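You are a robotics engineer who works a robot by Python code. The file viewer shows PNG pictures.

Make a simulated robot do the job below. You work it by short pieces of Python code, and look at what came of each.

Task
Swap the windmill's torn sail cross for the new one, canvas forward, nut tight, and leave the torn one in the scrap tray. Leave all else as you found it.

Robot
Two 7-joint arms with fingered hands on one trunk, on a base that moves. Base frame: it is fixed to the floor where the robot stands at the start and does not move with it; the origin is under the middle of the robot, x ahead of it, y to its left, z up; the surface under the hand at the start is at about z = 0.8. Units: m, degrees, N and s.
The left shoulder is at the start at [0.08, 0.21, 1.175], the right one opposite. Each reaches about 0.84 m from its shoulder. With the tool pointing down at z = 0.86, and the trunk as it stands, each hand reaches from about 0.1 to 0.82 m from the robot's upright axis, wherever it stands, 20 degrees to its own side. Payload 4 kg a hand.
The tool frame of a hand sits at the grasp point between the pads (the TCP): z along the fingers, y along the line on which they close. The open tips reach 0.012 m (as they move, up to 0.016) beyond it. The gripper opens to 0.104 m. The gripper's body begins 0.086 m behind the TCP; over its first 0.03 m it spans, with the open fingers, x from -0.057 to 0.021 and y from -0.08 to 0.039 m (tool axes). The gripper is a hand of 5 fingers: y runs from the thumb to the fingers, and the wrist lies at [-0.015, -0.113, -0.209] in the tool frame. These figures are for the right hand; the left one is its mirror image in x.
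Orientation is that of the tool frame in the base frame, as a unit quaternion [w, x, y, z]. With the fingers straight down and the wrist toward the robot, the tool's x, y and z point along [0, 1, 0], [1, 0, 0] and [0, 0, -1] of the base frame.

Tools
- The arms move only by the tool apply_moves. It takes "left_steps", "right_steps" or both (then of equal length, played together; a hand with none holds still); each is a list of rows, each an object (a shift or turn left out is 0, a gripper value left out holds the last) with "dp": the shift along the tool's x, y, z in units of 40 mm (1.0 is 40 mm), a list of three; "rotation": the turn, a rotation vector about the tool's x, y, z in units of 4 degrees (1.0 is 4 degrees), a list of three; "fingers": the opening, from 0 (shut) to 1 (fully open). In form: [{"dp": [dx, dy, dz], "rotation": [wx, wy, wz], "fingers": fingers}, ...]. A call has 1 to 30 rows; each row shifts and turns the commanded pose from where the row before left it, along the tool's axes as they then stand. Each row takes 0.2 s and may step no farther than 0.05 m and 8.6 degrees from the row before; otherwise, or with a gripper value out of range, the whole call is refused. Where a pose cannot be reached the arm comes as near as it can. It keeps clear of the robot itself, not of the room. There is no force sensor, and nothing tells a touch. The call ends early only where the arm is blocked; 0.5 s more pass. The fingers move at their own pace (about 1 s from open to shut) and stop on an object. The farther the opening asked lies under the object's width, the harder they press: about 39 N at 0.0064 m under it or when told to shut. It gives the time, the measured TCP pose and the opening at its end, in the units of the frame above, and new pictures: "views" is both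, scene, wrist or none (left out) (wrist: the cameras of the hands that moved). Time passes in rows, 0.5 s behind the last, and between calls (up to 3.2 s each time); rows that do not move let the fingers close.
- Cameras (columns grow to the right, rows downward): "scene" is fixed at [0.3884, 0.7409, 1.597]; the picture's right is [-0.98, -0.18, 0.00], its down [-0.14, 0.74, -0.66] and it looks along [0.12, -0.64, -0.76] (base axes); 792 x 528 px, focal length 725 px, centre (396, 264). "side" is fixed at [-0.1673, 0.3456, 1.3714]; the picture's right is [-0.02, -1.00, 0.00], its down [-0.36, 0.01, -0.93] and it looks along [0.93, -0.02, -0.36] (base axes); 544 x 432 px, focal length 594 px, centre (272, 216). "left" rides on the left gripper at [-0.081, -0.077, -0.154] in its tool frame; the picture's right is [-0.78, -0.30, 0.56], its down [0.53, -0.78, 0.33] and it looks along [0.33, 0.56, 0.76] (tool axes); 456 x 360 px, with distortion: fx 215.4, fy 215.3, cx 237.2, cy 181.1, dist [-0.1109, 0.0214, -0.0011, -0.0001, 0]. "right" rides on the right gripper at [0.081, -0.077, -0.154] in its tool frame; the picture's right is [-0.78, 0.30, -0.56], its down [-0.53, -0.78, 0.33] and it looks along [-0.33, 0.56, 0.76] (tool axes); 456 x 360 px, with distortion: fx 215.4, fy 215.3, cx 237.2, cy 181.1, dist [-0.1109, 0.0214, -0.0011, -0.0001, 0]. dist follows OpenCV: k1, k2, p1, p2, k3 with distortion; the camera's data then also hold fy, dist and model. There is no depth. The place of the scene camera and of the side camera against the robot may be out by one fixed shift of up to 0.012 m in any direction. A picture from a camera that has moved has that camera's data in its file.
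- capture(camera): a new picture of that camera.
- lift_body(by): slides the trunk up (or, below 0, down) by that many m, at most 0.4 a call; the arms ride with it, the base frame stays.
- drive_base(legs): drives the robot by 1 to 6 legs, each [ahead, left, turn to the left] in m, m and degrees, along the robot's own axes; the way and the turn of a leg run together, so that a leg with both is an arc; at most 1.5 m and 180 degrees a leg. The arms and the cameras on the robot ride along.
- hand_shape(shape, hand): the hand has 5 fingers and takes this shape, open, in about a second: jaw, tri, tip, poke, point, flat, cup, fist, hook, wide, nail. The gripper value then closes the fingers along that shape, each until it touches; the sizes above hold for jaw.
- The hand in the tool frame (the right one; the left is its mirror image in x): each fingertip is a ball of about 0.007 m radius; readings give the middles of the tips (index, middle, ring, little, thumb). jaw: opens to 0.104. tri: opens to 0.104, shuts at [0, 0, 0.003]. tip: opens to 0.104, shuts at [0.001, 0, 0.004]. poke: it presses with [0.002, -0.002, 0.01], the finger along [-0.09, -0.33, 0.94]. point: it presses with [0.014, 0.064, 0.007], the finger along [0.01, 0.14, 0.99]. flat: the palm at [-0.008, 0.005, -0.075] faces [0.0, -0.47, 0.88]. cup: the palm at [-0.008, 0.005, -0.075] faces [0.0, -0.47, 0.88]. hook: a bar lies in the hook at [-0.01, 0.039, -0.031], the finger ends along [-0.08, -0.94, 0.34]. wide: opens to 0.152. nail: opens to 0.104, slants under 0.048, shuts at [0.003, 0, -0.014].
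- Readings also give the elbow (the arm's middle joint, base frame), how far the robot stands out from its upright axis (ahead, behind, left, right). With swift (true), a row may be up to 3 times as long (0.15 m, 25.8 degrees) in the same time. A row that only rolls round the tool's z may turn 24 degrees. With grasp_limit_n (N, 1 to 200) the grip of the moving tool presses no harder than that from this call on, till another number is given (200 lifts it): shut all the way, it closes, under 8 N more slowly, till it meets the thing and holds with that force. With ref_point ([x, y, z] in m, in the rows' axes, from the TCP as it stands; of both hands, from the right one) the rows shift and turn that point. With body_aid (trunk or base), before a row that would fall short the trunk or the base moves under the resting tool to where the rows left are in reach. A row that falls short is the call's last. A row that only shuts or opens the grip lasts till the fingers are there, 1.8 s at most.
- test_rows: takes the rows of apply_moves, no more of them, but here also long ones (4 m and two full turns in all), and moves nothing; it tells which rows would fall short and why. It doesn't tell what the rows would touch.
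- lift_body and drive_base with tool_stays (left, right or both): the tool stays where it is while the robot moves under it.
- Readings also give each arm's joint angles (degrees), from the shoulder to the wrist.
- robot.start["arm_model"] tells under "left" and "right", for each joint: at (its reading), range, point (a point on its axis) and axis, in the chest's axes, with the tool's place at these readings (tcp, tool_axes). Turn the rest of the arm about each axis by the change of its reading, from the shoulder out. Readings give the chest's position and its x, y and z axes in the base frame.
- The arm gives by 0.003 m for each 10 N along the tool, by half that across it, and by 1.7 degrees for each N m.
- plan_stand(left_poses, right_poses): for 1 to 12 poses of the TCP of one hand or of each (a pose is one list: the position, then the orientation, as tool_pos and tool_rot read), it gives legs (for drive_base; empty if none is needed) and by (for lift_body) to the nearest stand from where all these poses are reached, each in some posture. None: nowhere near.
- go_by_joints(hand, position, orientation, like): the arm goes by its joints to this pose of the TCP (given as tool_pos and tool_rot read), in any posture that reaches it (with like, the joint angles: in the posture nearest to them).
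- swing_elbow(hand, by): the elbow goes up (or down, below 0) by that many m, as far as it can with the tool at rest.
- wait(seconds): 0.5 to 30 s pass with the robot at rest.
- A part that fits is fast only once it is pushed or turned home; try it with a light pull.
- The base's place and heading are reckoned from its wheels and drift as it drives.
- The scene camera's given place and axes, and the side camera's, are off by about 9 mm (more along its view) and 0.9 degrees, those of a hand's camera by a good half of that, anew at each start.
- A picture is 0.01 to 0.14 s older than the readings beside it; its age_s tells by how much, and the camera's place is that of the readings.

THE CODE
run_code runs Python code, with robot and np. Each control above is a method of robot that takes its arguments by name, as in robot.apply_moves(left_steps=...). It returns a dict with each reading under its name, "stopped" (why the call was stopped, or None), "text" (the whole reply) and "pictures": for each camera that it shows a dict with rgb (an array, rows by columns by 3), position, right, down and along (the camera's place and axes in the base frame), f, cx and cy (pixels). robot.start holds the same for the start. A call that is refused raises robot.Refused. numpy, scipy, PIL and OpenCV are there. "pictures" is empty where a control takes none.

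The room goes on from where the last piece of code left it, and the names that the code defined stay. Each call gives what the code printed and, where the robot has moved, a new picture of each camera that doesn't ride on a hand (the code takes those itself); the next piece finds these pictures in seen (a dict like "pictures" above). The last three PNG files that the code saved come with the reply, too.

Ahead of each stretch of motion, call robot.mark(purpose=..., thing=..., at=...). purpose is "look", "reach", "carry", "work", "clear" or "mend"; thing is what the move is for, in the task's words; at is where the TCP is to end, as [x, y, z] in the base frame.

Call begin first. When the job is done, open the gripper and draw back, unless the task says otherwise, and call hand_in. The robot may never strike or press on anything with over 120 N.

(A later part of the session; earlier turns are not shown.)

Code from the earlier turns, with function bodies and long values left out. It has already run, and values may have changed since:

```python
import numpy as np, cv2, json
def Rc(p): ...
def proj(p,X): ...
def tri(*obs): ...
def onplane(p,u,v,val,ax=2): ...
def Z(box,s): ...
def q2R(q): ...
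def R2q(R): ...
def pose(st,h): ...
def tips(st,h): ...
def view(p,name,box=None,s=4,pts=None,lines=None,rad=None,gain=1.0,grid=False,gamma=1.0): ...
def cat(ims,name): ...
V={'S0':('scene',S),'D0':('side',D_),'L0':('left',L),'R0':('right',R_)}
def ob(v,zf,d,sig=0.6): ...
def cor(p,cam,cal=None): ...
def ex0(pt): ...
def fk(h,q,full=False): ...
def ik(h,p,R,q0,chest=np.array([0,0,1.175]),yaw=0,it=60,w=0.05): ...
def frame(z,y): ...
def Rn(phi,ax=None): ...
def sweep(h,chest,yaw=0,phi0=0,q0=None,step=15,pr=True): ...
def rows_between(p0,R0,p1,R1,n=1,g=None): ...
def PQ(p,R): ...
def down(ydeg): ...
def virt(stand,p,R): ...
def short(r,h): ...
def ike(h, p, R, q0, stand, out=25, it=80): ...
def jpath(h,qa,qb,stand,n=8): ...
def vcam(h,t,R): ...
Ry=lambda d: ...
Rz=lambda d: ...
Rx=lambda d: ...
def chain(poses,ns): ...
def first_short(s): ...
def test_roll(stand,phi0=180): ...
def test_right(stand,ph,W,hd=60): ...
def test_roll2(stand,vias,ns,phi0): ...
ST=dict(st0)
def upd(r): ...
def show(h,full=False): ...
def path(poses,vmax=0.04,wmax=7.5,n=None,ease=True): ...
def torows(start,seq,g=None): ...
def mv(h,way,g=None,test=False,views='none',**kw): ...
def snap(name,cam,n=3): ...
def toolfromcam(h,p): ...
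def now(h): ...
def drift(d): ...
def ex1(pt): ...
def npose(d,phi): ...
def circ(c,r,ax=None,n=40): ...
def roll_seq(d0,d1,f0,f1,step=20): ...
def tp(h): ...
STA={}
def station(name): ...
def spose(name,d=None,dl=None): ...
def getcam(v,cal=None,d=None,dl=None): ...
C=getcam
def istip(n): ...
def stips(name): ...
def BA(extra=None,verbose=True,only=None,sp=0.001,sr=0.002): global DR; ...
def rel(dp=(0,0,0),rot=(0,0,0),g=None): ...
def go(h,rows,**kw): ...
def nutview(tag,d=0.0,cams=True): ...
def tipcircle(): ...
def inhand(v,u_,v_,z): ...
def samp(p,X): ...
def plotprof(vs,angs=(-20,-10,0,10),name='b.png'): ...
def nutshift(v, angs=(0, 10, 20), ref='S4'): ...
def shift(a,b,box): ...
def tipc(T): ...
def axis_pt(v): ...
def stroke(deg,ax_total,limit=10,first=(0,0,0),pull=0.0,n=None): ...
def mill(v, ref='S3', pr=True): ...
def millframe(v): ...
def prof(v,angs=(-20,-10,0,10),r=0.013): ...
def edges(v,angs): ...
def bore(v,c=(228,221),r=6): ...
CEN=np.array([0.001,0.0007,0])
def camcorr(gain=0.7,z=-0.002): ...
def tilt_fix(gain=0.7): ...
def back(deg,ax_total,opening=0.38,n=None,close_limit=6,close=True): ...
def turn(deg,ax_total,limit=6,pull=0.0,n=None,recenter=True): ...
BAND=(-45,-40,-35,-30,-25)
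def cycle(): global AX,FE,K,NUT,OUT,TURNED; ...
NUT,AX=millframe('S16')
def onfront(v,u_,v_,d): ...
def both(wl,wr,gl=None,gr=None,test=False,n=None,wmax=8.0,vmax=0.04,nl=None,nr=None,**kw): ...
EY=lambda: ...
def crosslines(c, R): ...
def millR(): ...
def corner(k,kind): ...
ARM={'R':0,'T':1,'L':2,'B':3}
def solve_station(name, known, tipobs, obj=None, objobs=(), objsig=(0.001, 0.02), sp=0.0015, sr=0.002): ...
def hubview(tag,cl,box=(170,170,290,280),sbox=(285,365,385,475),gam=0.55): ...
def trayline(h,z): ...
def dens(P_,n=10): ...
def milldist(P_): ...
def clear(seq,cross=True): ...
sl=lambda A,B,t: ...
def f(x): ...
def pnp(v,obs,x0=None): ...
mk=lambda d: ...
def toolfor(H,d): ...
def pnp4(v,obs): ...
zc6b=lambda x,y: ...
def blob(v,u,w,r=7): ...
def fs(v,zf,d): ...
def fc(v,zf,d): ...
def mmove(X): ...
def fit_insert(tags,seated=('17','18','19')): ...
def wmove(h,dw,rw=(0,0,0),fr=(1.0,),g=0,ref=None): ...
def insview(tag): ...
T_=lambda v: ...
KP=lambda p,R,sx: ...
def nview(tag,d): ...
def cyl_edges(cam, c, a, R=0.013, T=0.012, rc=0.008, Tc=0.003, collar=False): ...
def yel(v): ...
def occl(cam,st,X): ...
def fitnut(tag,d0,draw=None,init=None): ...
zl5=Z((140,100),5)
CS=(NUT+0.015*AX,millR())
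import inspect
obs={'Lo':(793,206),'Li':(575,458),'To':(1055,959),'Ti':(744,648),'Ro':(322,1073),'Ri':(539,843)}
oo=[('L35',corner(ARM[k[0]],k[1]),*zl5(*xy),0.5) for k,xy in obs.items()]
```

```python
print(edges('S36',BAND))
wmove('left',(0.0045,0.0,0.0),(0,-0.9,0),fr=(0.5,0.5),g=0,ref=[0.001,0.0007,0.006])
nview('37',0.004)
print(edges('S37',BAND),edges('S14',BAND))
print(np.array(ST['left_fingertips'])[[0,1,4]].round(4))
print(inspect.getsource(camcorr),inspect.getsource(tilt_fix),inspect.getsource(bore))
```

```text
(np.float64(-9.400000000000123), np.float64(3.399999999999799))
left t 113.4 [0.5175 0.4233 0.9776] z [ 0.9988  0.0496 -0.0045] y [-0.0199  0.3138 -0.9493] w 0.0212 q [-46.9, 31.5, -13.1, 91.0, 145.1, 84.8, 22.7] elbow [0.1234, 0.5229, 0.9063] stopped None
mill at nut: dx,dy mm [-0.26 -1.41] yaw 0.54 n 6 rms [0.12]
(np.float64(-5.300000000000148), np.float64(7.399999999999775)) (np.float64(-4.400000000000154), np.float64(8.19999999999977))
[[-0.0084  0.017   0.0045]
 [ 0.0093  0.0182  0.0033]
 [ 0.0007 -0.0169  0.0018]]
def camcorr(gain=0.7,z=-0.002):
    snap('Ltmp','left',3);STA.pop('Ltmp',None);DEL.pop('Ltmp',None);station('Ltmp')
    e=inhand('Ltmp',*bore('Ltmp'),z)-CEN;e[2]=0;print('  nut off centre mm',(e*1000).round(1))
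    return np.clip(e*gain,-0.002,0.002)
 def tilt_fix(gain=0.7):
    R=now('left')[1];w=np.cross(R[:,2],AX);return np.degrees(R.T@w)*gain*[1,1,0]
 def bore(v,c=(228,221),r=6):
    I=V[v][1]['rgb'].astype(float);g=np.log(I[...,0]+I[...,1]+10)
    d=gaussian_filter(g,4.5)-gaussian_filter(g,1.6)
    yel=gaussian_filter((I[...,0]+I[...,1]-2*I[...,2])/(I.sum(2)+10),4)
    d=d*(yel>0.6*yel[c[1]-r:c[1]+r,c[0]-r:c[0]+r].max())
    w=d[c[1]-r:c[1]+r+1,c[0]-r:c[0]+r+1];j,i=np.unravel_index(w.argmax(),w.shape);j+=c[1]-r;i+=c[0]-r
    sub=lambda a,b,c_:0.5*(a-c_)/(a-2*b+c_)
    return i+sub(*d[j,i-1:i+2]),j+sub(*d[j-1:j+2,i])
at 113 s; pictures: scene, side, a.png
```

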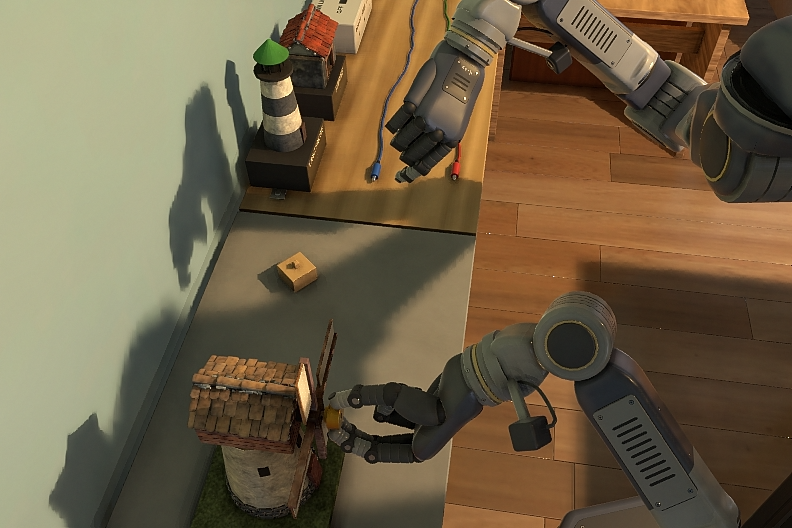

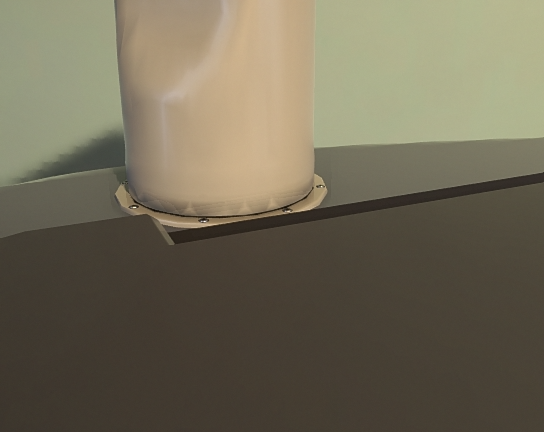

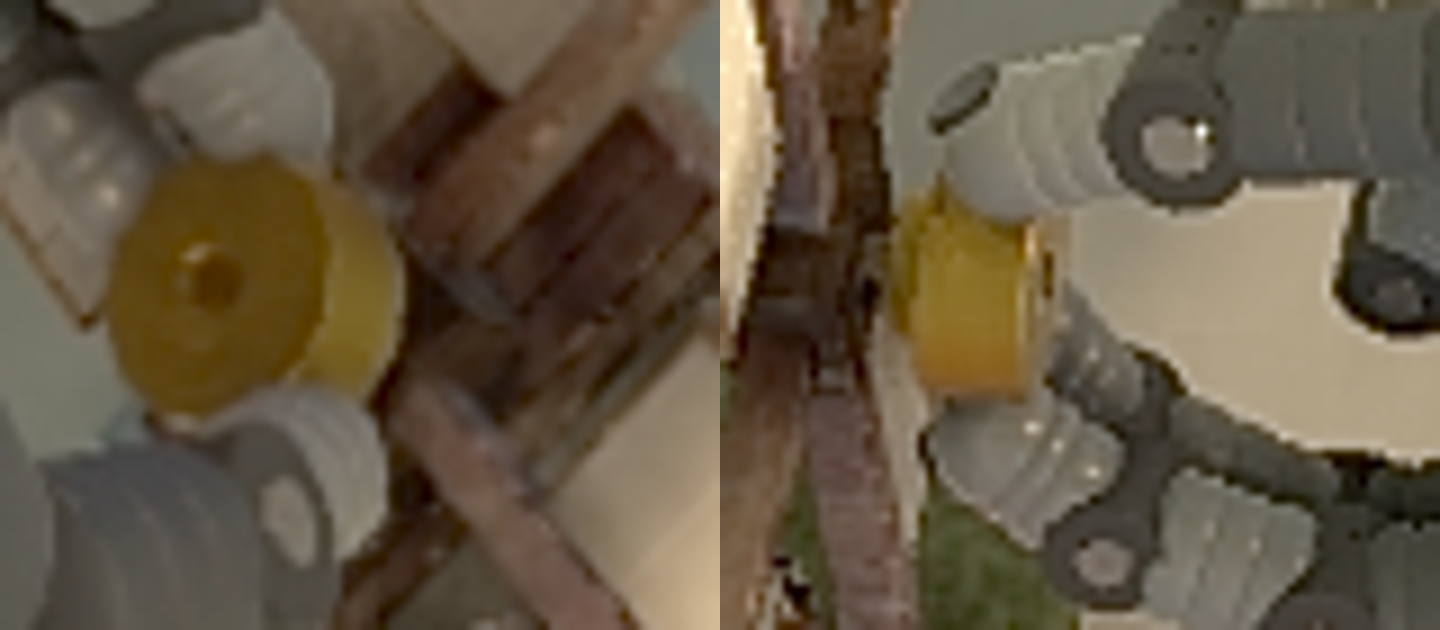

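```python
robot.mark(purpose='work',thing='nut',at=[0.5217,0.4229,0.9754])
turn(414,0.0014,limit=7)
nview('38',0.003)
print('out mm',nutshift('S38',(0,10,20)))
print([(k,nutshift(k,(0,10,20))) for k in ['S4','S5','S6','S7','S8','S9','S10','S11','S12','S13','S14','S37'] if k in V])
```

```text
nut off centre mm [-1.5 -0.6  0. ]
left t 118.1 [0.5206 0.4219 0.9773] z [0.9989 0.0475 0.0025] y [-0.0445  0.9521 -0.3025] w 0.0223 q [-29.5, 83.6, -120.5, 73.0, 27.9, -108.8, -127.6] elbow [0.2939, 0.5578, 1.1539] stopped None
  tips [-0.0077  0.0156  0.0035  0.0093  0.0182  0.0033  0.0016 -0.0171  0.003 ]
mill at nut: dx,dy mm [-0.24 -1.39] yaw 0.54 n 6 rms [0.12]
out mm 3.22
[('S4', np.float64(0.0)), ('S5', np.float64(0.02)), ('S6', np.float64(0.13)), ('S7', np.float64(0.42)), ('S8', np.float64(0.63)), ('S9', np.float64(1.04)), ('S10', np.float64(1.14)), ('S11', np.float64(1.12)), ('S12', np.float64(1.14)), ('S13', np.float64(2.45)), ('S14', np.float64(0.63)), ('S37', np.float64(1.53))]
at 118 s; pictures: scene, side, a.png
```

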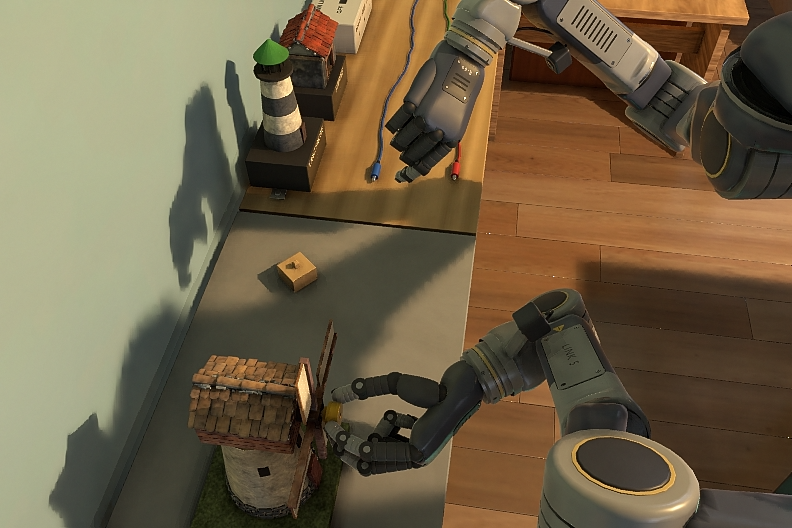

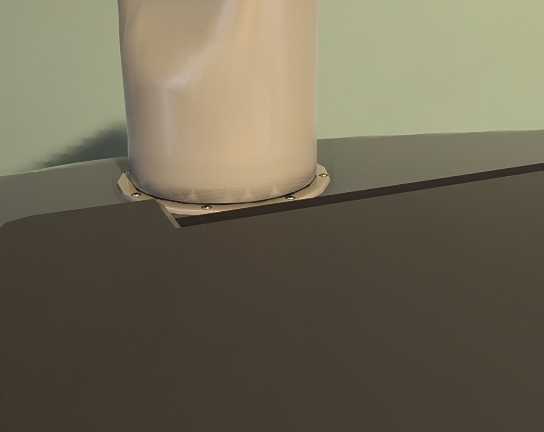

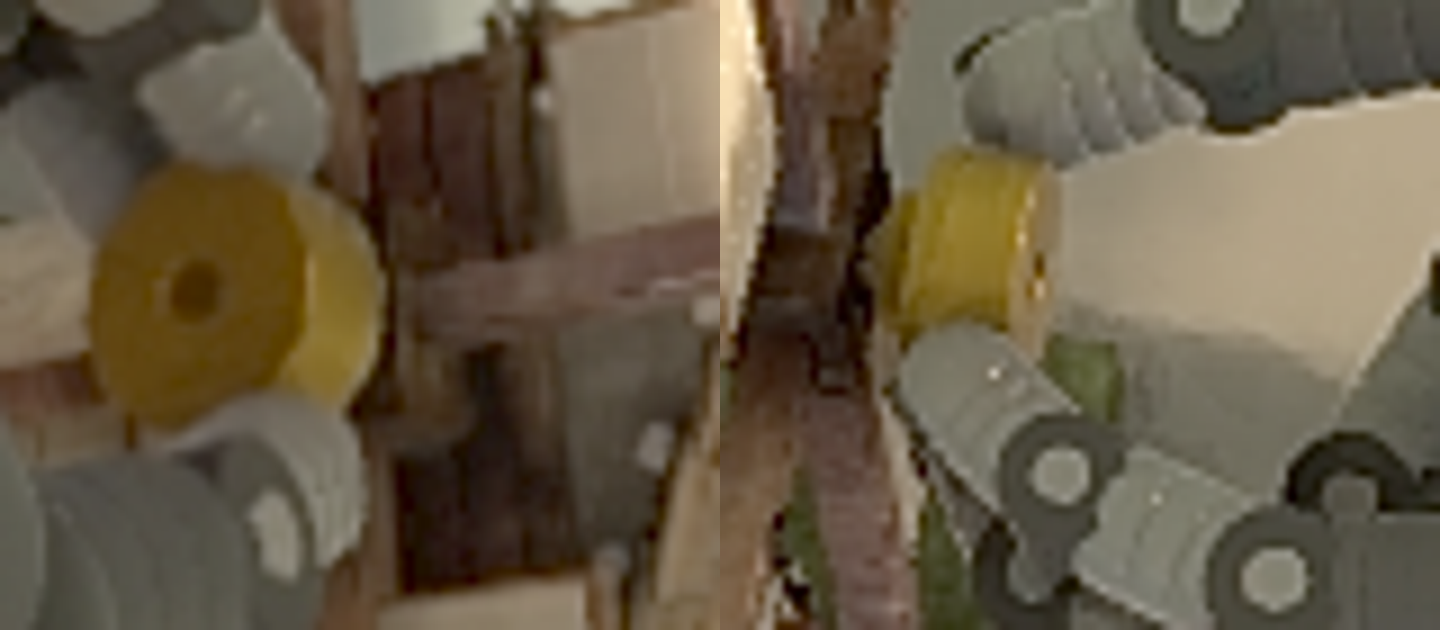

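```python
back(-414,0.0)
nview('39',0.003);print(edges('S39',BAND));print(np.array(ST['left_fingertips'])[[0,1,4]].round(4))
```

```text
nut off centre mm [ 1. -0.  0.]
left t 125.2 [0.5203 0.4233 0.9791] z [ 0.9986  0.0522 -0.0002] y [-0.0166  0.3133 -0.9495] w 0.0235 q [-47.2, 31.5, -12.4, 90.5, 144.7, 84.1, 22.8] elbow [0.1271, 0.5245, 0.912] stopped None
mill at nut: dx,dy mm [-0.25 -1.39] yaw 0.54 n 6 rms [0.12]
(np.float64(-4.000000000000156), np.float64(8.299999999999766))
[[-0.0076  0.0183  0.0039]
 [ 0.0098  0.0207  0.0025]
 [-0.0002 -0.0166  0.0031]]
at 125 s; pictures: scene, side, a.png
```

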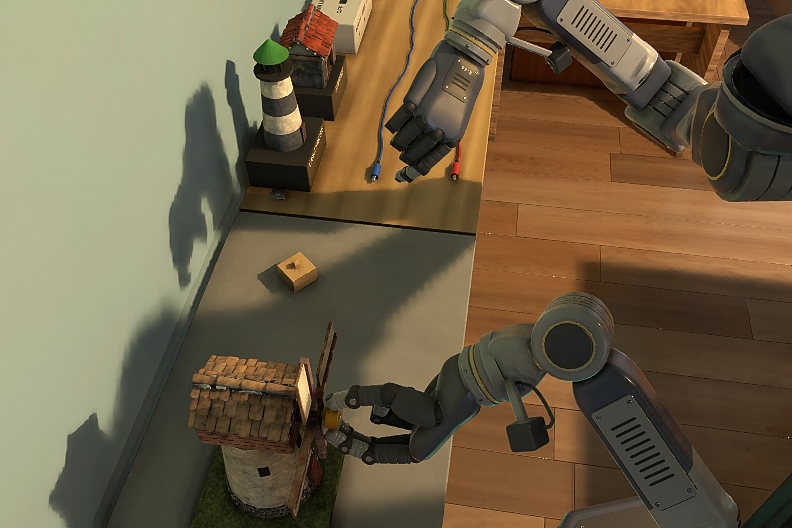

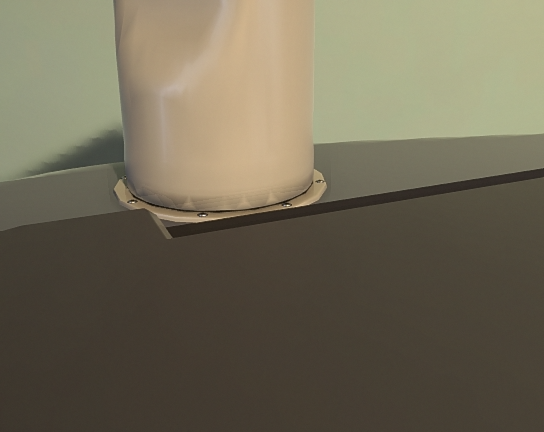

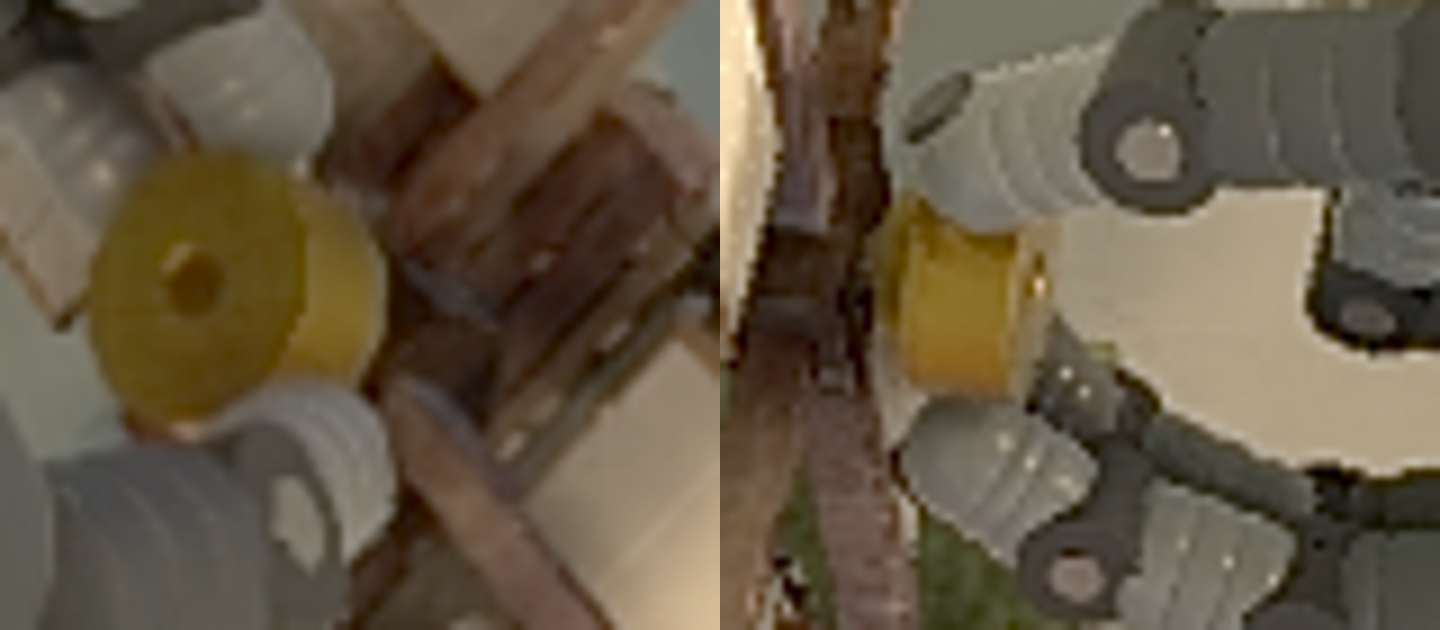

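```python
turn(414,0.0007,limit=7)
nview('40',0.002)
print('out mm',nutshift('S40',(0,10,20)))
```

```text
nut off centre mm [0.6 0.4 0. ]
left t 130.1 [0.5207 0.4211 0.9785] z [0.9987 0.0503 0.0015] y [-0.0475  0.9508 -0.3062] w 0.0228 q [-30.1, 85.3, -121.8, 73.1, 30.4, -108.0, -126.7] elbow [0.2946, 0.5539, 1.1611] stopped None
  tips [-0.008   0.0157  0.0032  0.009   0.019   0.0025  0.0012 -0.0164  0.002 ]
mill at nut: dx,dy mm [-0.35 -1.85] yaw 0.71 n 6 rms [0.11]
out mm 2.18
at 130 s; pictures: scene, side, a.png
```

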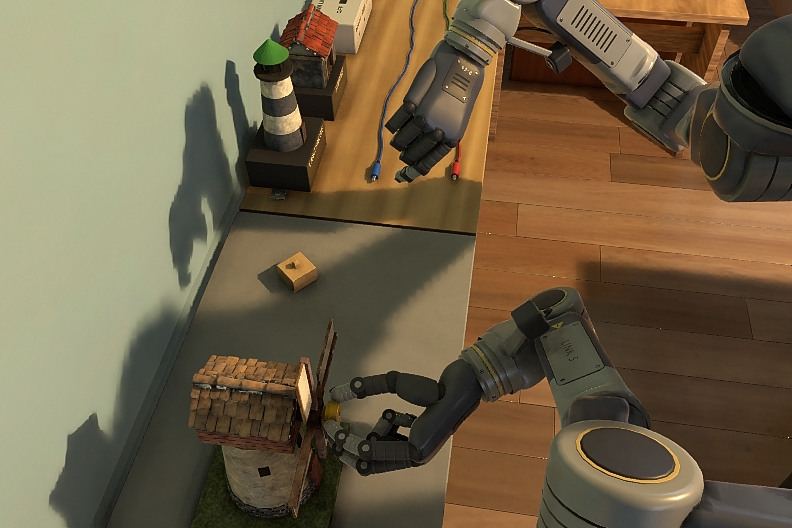

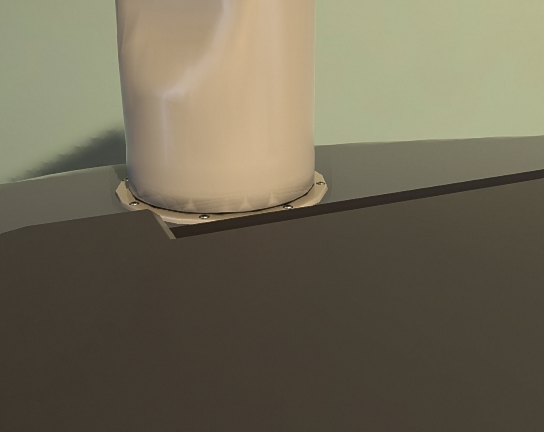

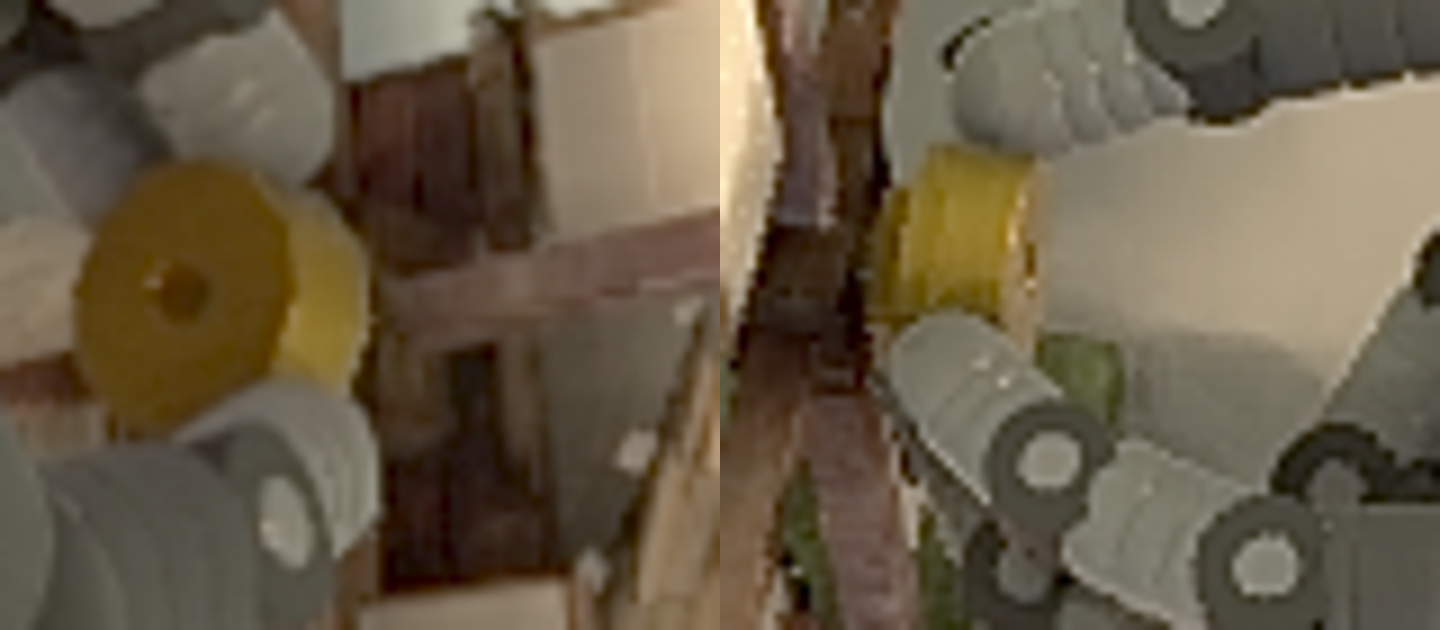

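```python
for v in ['L5','L9','L10','L11','L12','L13','L14','L35','L36','L37','L38','L39','L40']:
    try:
        b=bore(v);tp=STA[v][3][[0,1,4]]
        A_=2*(tp[1:,:2]-tp[0,:2]);c=np.linalg.solve(A_,(tp[1:,:2]**2).sum(1)-(tp[0,:2]**2).sum())
        print(v,np.round(b,1),'z-2',(inhand(v,*b,-0.002)*1000).round(1),'z-4',(inhand(v,*b,-0.004)*1000).round(1),'tips centre',(c*1000).round(1),'r',(np.linalg.norm(tp[0,:2]-c)*1000).round(1),'tcp',STA[v][1].round(4))
    except Exception as e: print(v,e)
view(C('L40'),'b.png',(140,100,380,340),5)
```

```text
L5 [225.9 219.7] z-2 [ 1.8  2.8 -2. ] z-4 [ 0.7  1.7 -4. ] tips centre [1.8 2. ] r 18.5 tcp [0.5249 0.422  0.975 ]
L9 [229.6 222.2] z-2 [-0.9 -1.  -2. ] z-4 [-2. -2. -4.] tips centre [ 1.8 -0.3] r 18.1 tcp [0.5235 0.4239 0.9747]
L10 [228.7 224.4] z-2 [ 0.7 -2.4 -2. ] z-4 [-0.5 -3.4 -4. ] tips centre [ 1.2 -1. ] r 18.1 tcp [0.5216 0.4247 0.976 ]
L11 [229.2 224.5] z-2 [ 0.2 -2.6 -2. ] z-4 [-0.9 -3.6 -4. ] tips centre [ 1.2 -1. ] r 18.1 tcp [0.5206 0.4255 0.9754]
L12 [227.5 224.3] z-2 [ 1.7 -1.6 -2. ] z-4 [ 0.6 -2.7 -4. ] tips centre [ 0.1 -0.2] r 29.1 tcp [0.5202 0.4246 0.9773]
L13 [227.  220.3] z-2 [ 1.   1.8 -2. ] z-4 [-0.2  0.7 -4. ] tips centre [2.4 2.4] r 18.3 tcp [0.5209 0.4243 0.9793]
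L14 [226.8 222. ] z-2 [ 1.7  0.5 -2. ] z-4 [ 0.5 -0.6 -4. ] tips centre [3.7 0.3] r 17.8 tcp [0.5199 0.4239 0.9779]
L35 [229.1 220.9] z-2 [-0.7  0.3 -2. ] z-4 [-1.9 -0.8 -4. ] tips centre [1.5 1.5] r 18.4 tcp [0.5061 0.422  0.9768]
L36 [229.1 220.9] z-2 [-0.8  0.3 -2. ] z-4 [-1.9 -0.8 -4. ] tips centre [1.5 1.5] r 18.4 tcp [0.5116 0.4232 0.9779]
L37 [228.9 221.2] z-2 [-0.5  0.1 -2. ] z-4 [-1.6 -0.9 -4. ] tips centre [1.5 1.5] r 18.4 tcp [0.5175 0.4233 0.9776]
L38 [226.5 222. ] z-2 [ 2.   0.7 -2. ] z-4 [ 0.8 -0.4 -4. ] tips centre [3.2 1. ] r 18.2 tcp [0.5206 0.4219 0.9773]
L39 [226.6 221.3] z-2 [ 1.6  1.2 -2. ] z-4 [ 0.4  0.1 -4. ] tips centre [3.5 2.4] r 19.4 tcp [0.5203 0.4233 0.9791]
L40 [225.4 222.4] z-2 [ 3.1  0.9 -2. ] z-4 [ 1.9 -0.2 -4. ] tips centre [3.5 1.6] r 18.2 tcp [0.5207 0.4211 0.9785]
at 130 s; pictures: b.png
```

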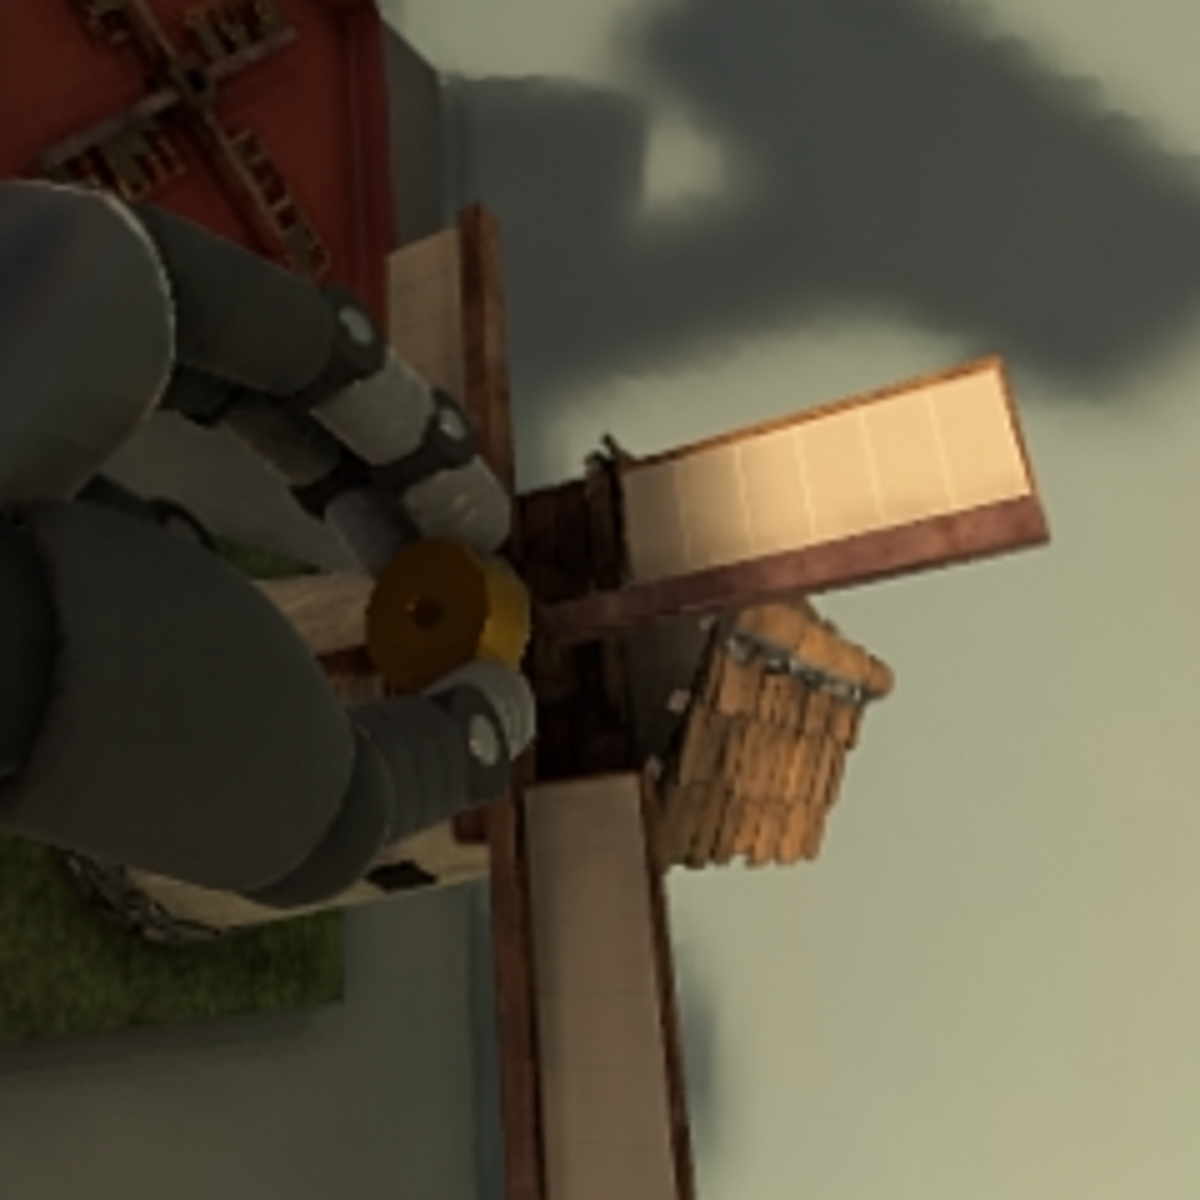

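```python
back(-414,0.0)
nview('41',0.002);print(edges('S41',BAND));print(np.array(ST['left_fingertips'])[[0,1,4]].round(4),tipcircle().round(4))
turn(414,0.0010,limit=7)
nview('42',0.001)
print('out mm',nutshift('S42',(0,10,20)),tipcircle().round(4))
```

```text
nut off centre mm [2.1 0.2 0. ]
left t 136.6 [0.5212 0.4243 0.9757] z [0.9987 0.0512 0.0014] y [-0.0145  0.3093 -0.9509] w 0.023 q [-47.6, 31.1, -11.7, 90.5, 144.6, 83.5, 22.9] elbow [0.1237, 0.5215, 0.9081] stopped None
mill at nut: dx,dy mm [-0.34 -1.86] yaw 0.73 n 6 rms [0.12]
(np.float64(-3.200000000000161), np.float64(9.399999999999762))
[[-0.0091  0.0165  0.0048]
 [ 0.0082  0.0169  0.0034]
 [ 0.0002 -0.0192  0.0026]] [-0.0001 -0.0002  0.019 ]
  nut off centre mm [-0.1 -2.5  0. ]
left t 141.3 [0.521  0.4213 0.9778] z [ 0.9987  0.0512 -0.0045] y [-0.0501  0.9503 -0.3073] w 0.0215 q [-30.9, 86.0, -123.2, 72.8, 32.4, -107.5, -125.7] elbow [0.2927, 0.5498, 1.1654] stopped None
  tips [-0.0091  0.0165  0.0048  0.0082  0.0169  0.0034  0.0019 -0.0183  0.0018]
mill at nut: dx,dy mm [-0.33 -1.86] yaw 0.72 n 6 rms [0.12]
out mm 0.93 [-0.0001  0.0002  0.0186]
at 141 s; pictures: scene, side, a.png
```

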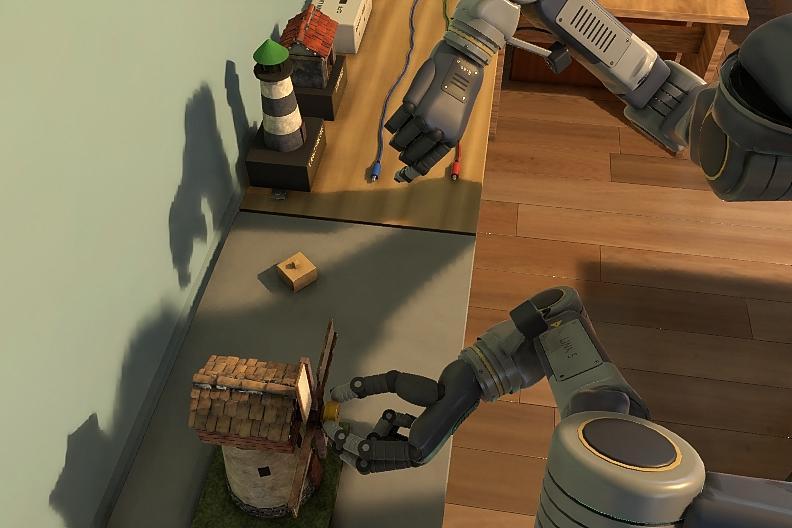

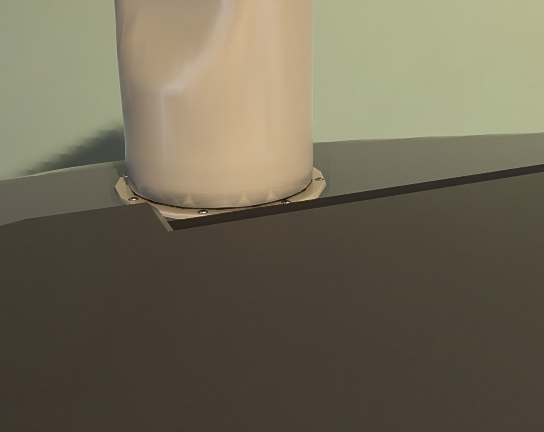

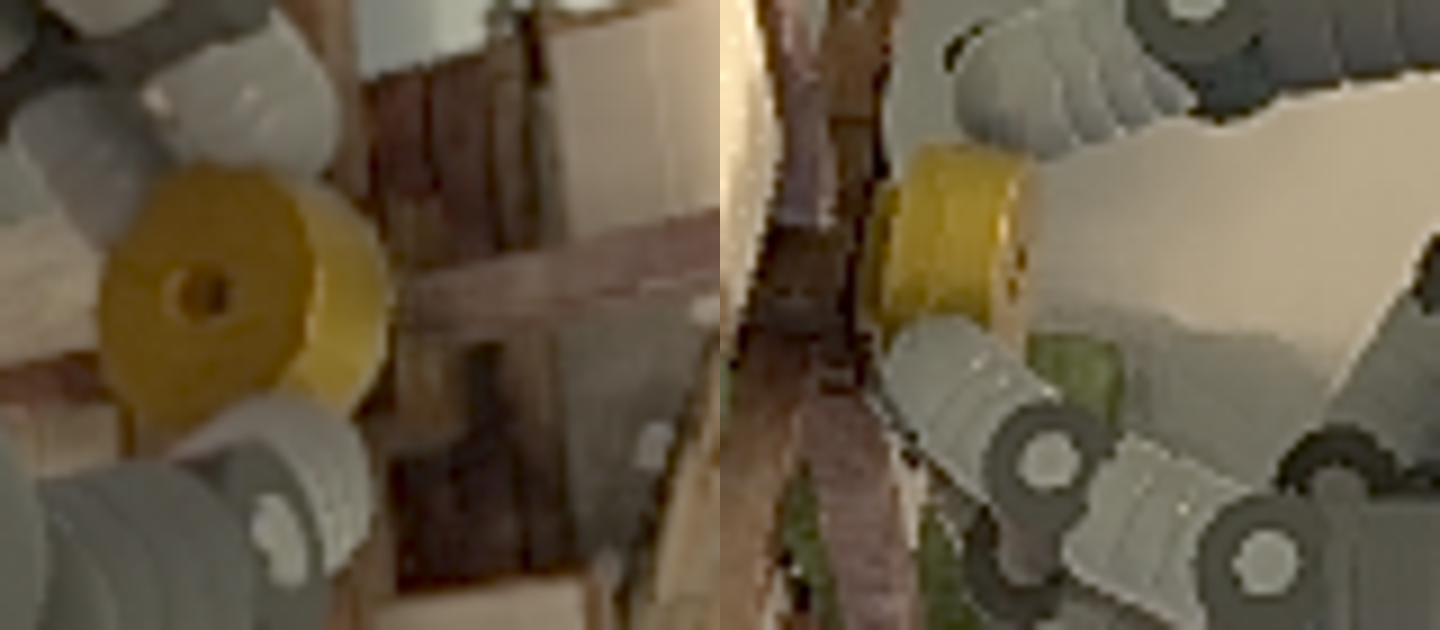

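```python
back(-414,0.0,close_limit=8)
nview('43',0.002);print(edges('S43',BAND));print(np.array(ST['left_fingertips'])[[0,1,4]].round(4),tipcircle().round(4))
turn(335,0.0009,limit=9)
nview('44',0.001)
print('out mm',nutshift('S44',(0,10,20)),edges('S44',BAND),tipcircle().round(4))
```

```text
nut off centre mm [-0.5 -1.1  0. ]
left t 148.0 [0.5214 0.4225 0.9766] z [0.9988 0.0491 0.0037] y [-0.0117  0.309  -0.951 ] w 0.0223 q [-49.2, 31.2, -9.6, 90.6, 144.0, 83.2, 22.1] elbow [0.1204, 0.5184, 0.9091] stopped None
mill at nut: dx,dy mm [-0.35 -1.86] yaw 0.72 n 6 rms [0.12]
(np.float64(-1.8000000000001695), np.float64(10.199999999999758))
[[-0.0097  0.017   0.0035]
 [ 0.0089  0.0185  0.0035]
 [ 0.0002 -0.0166  0.0041]] [0.0009 0.0019 0.0185]
  nut off centre mm [-0.8 -0.8  0. ]
left t 151.9 [0.5196 0.4217 0.9787] z [ 0.999   0.0444 -0.0012] y [ 0.0039 -0.1146 -0.9934] w 0.0192 q [-0.8, 82.7, -100.7, 97.7, 26.7, -72.3, -82.8] elbow [0.2652, 0.7073, 1.1396] stopped None
  tips [-0.0096  0.0194  0.0051  0.0089  0.0167  0.0039  0.0042 -0.0151  0.0019]
mill at nut: dx,dy mm [-1.78  1.59] yaw -0.71 n 6 rms [0.08]
out mm 0.05 (np.float64(-0.400000000000178), np.float64(11.09999999999975)) [-0.0027  0.0022  0.0186]
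at 152 s; pictures: scene, side, a.png
```

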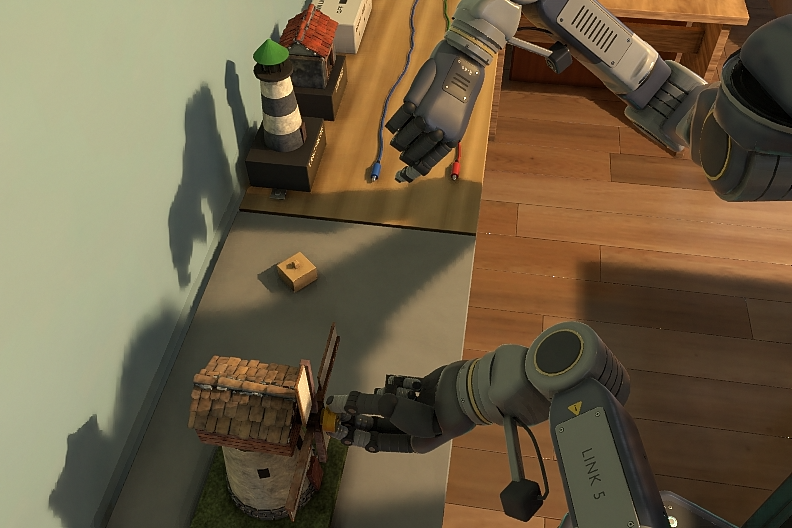

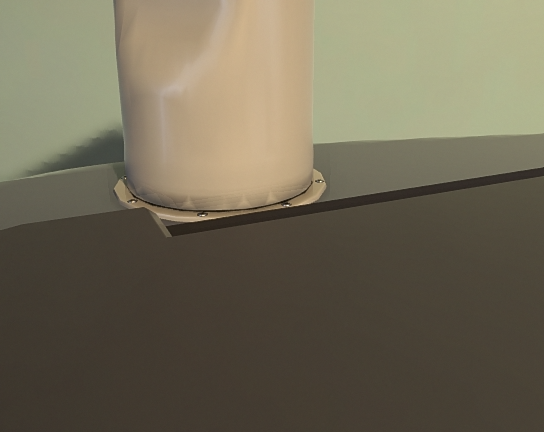

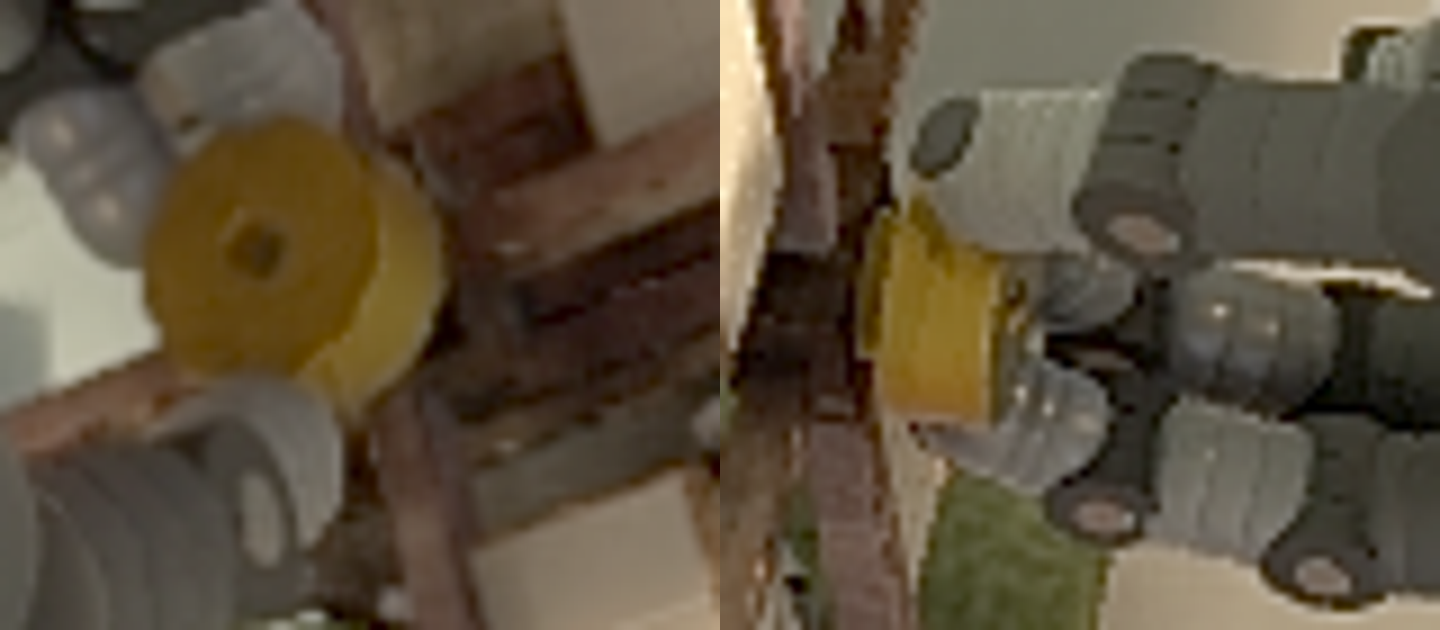

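```python
def phi(R):
    y=R[:,1];return np.degrees(np.arctan2(y@EY(),-y[2]))
for v in ['L4','L5','L6','L7','L8','L9','L10','L43','L44']:
    tp=STA[v][3][[0,1,4]];print(v,'phi',phi(STA[v][2]).round(1),'tips',(tp*1000).round(1).tolist(),'tcp',STA[v][1].round(4));
    try: mill('S'+v[1:])
    except Exception as e: print(e)
ims=[view(C(v),'a.png',(205,195,260,250),8,gamma=0.55) for v in ['L5','L6','L7']]
cat(ims,'a.png')
ims=[view(C(v),'b.png',(205,195,260,250),8,gamma=0.55) for v in ['L42','L43','L44']]
cat(ims,'b.png')
```

```text
L4 phi 90.1 tips [[-8.0, 29.6, 3.3], [9.3, 30.3, 4.4], [0.0, -30.9, 2.6]] tcp [0.5031 0.4259 0.9751]
mill at nut: dx,dy mm [-0.02  0.03] yaw -0.02 n 6 rms [0.01]
L5 phi 89.9 tips [[-10.1, 16.2, 4.5], [10.4, 18.4, 3.4], [-0.5, -16.4, 2.7]] tcp [0.5249 0.422  0.975 ]
mill at nut: dx,dy mm [-0. -0.] yaw -0.01 n 6 rms [0.02]
L6 phi 59.9 tips [[-11.6, 13.1, 3.1], [8.9, 18.2, 3.9], [5.6, -15.4, 1.6]] tcp [0.5238 0.4242 0.9778]
mill at nut: dx,dy mm [-0.01  0.01] yaw -0.0 n 6 rms [0.03]
L7 phi -0.5 tips [[-10.5, 15.8, 3.3], [14.0, 11.6, 1.6], [-10.2, -12.1, 1.3]] tcp [0.5255 0.4248 0.9783]
mill at nut: dx,dy mm [-0.    0.05] yaw -0.02 n 6 rms [0.03]
L8 phi -110.3 tips [[-9.0, 16.8, 4.4], [9.1, 19.0, 4.1], [0.7, -16.1, 3.1]] tcp [0.5236 0.4273 0.9736]
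mill at nut: dx,dy mm [-0.02 -0.69] yaw 0.32 n 6 rms [0.06]
L9 phi 89.9 tips [[-8.5, 14.6, 4.2], [9.2, 16.2, 2.9], [-1.6, -18.1, 3.5]] tcp [0.5235 0.4239 0.9747]
mill at nut: dx,dy mm [-0.05 -0.67] yaw 0.33 n 6 rms [0.05]
L10 phi 17.8 tips [[-8.4, 14.3, 4.1], [7.8, 15.8, 3.3], [0.7, -19.1, 3.4]] tcp [0.5216 0.4247 0.976 ]
mill at nut: dx,dy mm [-0.06 -0.67] yaw 0.33 n 6 rms [0.06]
L43 phi 18.0 tips [[-9.7, 17.0, 3.5], [8.9, 18.5, 3.5], [0.2, -16.6, 4.1]] tcp [0.5214 0.4225 0.9766]
mill at nut: dx,dy mm [-0.35 -1.86] yaw 0.72 n 6 rms [0.12]
L44 phi -6.6 tips [[-9.6, 19.4, 5.1], [8.9, 16.7, 3.9], [4.2, -15.1, 1.9]] tcp [0.5196 0.4217 0.9787]
mill at nut: dx,dy mm [-1.78  1.59] yaw -0.71 n 6 rms [0.08]
at 152 s; pictures: a.png, b.png
```

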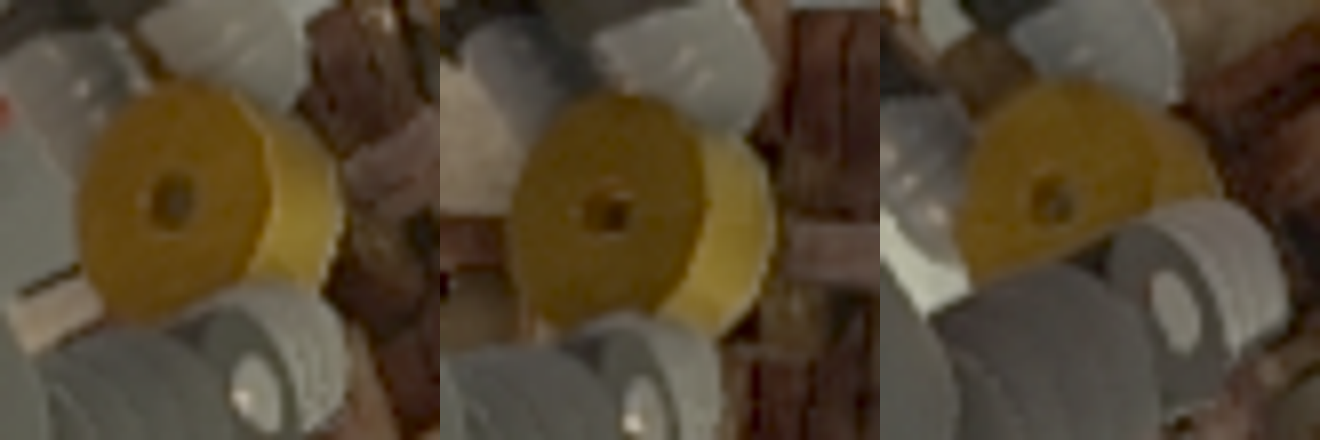

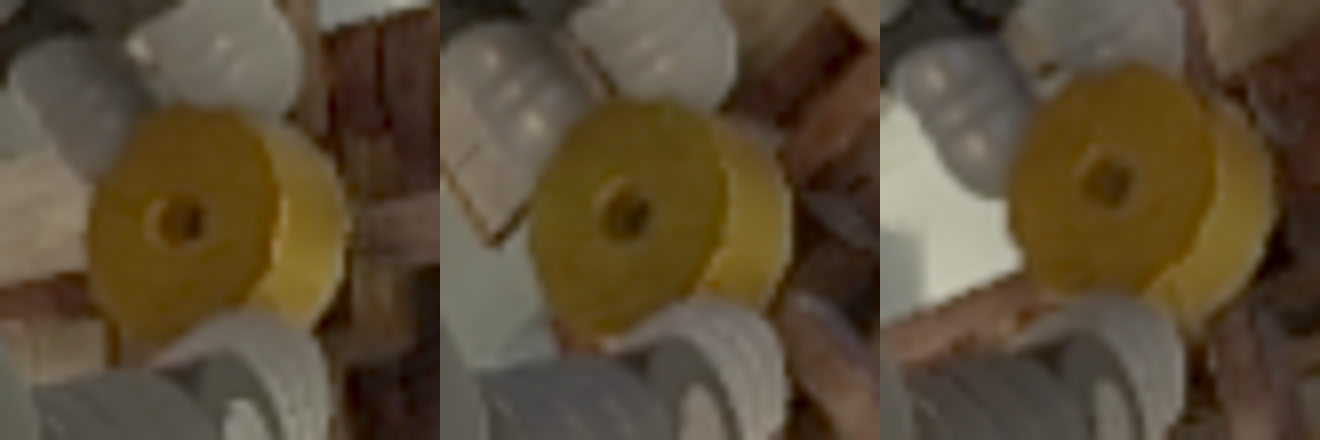

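```python
NUT0=NUT.copy()
N_,A_=millframe('S44');print(N_,A_,AX)
b=bore('L44',c=(232,217));print(b,inhand('L44',*b,-0.002))
R=now('left')[1];w=np.degrees(R.T@np.cross(R[:,2],A_))*[1,1,0];print('tilt',w)
go('left',[rel(g=0.36),rel((-0.003,0.0005,0),rot=w,g=0.36)],ref_point=list(CEN))
nview('45',0.0)
b=bore('L45',c=(229,220));print(b,inhand('L45',*b,-0.002))
```

```text
[0.5199 0.4245 0.9754] [0.9997 0.026  0.    ] [0.9988 0.0492 0.    ]
(np.float64(233.50400842214572), np.float64(217.62222322283782)) [-0.0057  0.0007 -0.002 ]
tilt [-0.0534  1.057   0.    ]
left t 153.8 [0.5219 0.4259 0.9783] z [ 0.9996  0.0287 -0.0023] y [ 0.0012 -0.1222 -0.9925] w 0.037 q [0.7, 82.6, -100.8, 98.1, 26.7, -70.5, -83.7] elbow [0.2602, 0.7136, 1.1377] stopped None
mill at nut: dx,dy mm [-1.81  1.63] yaw -0.74 n 6 rms [0.07]
(np.float64(227.5183537656293), np.float64(218.76812466568825)) [ 0.0001  0.0027 -0.002 ]
at 154 s; pictures: scene, side, a.png
```

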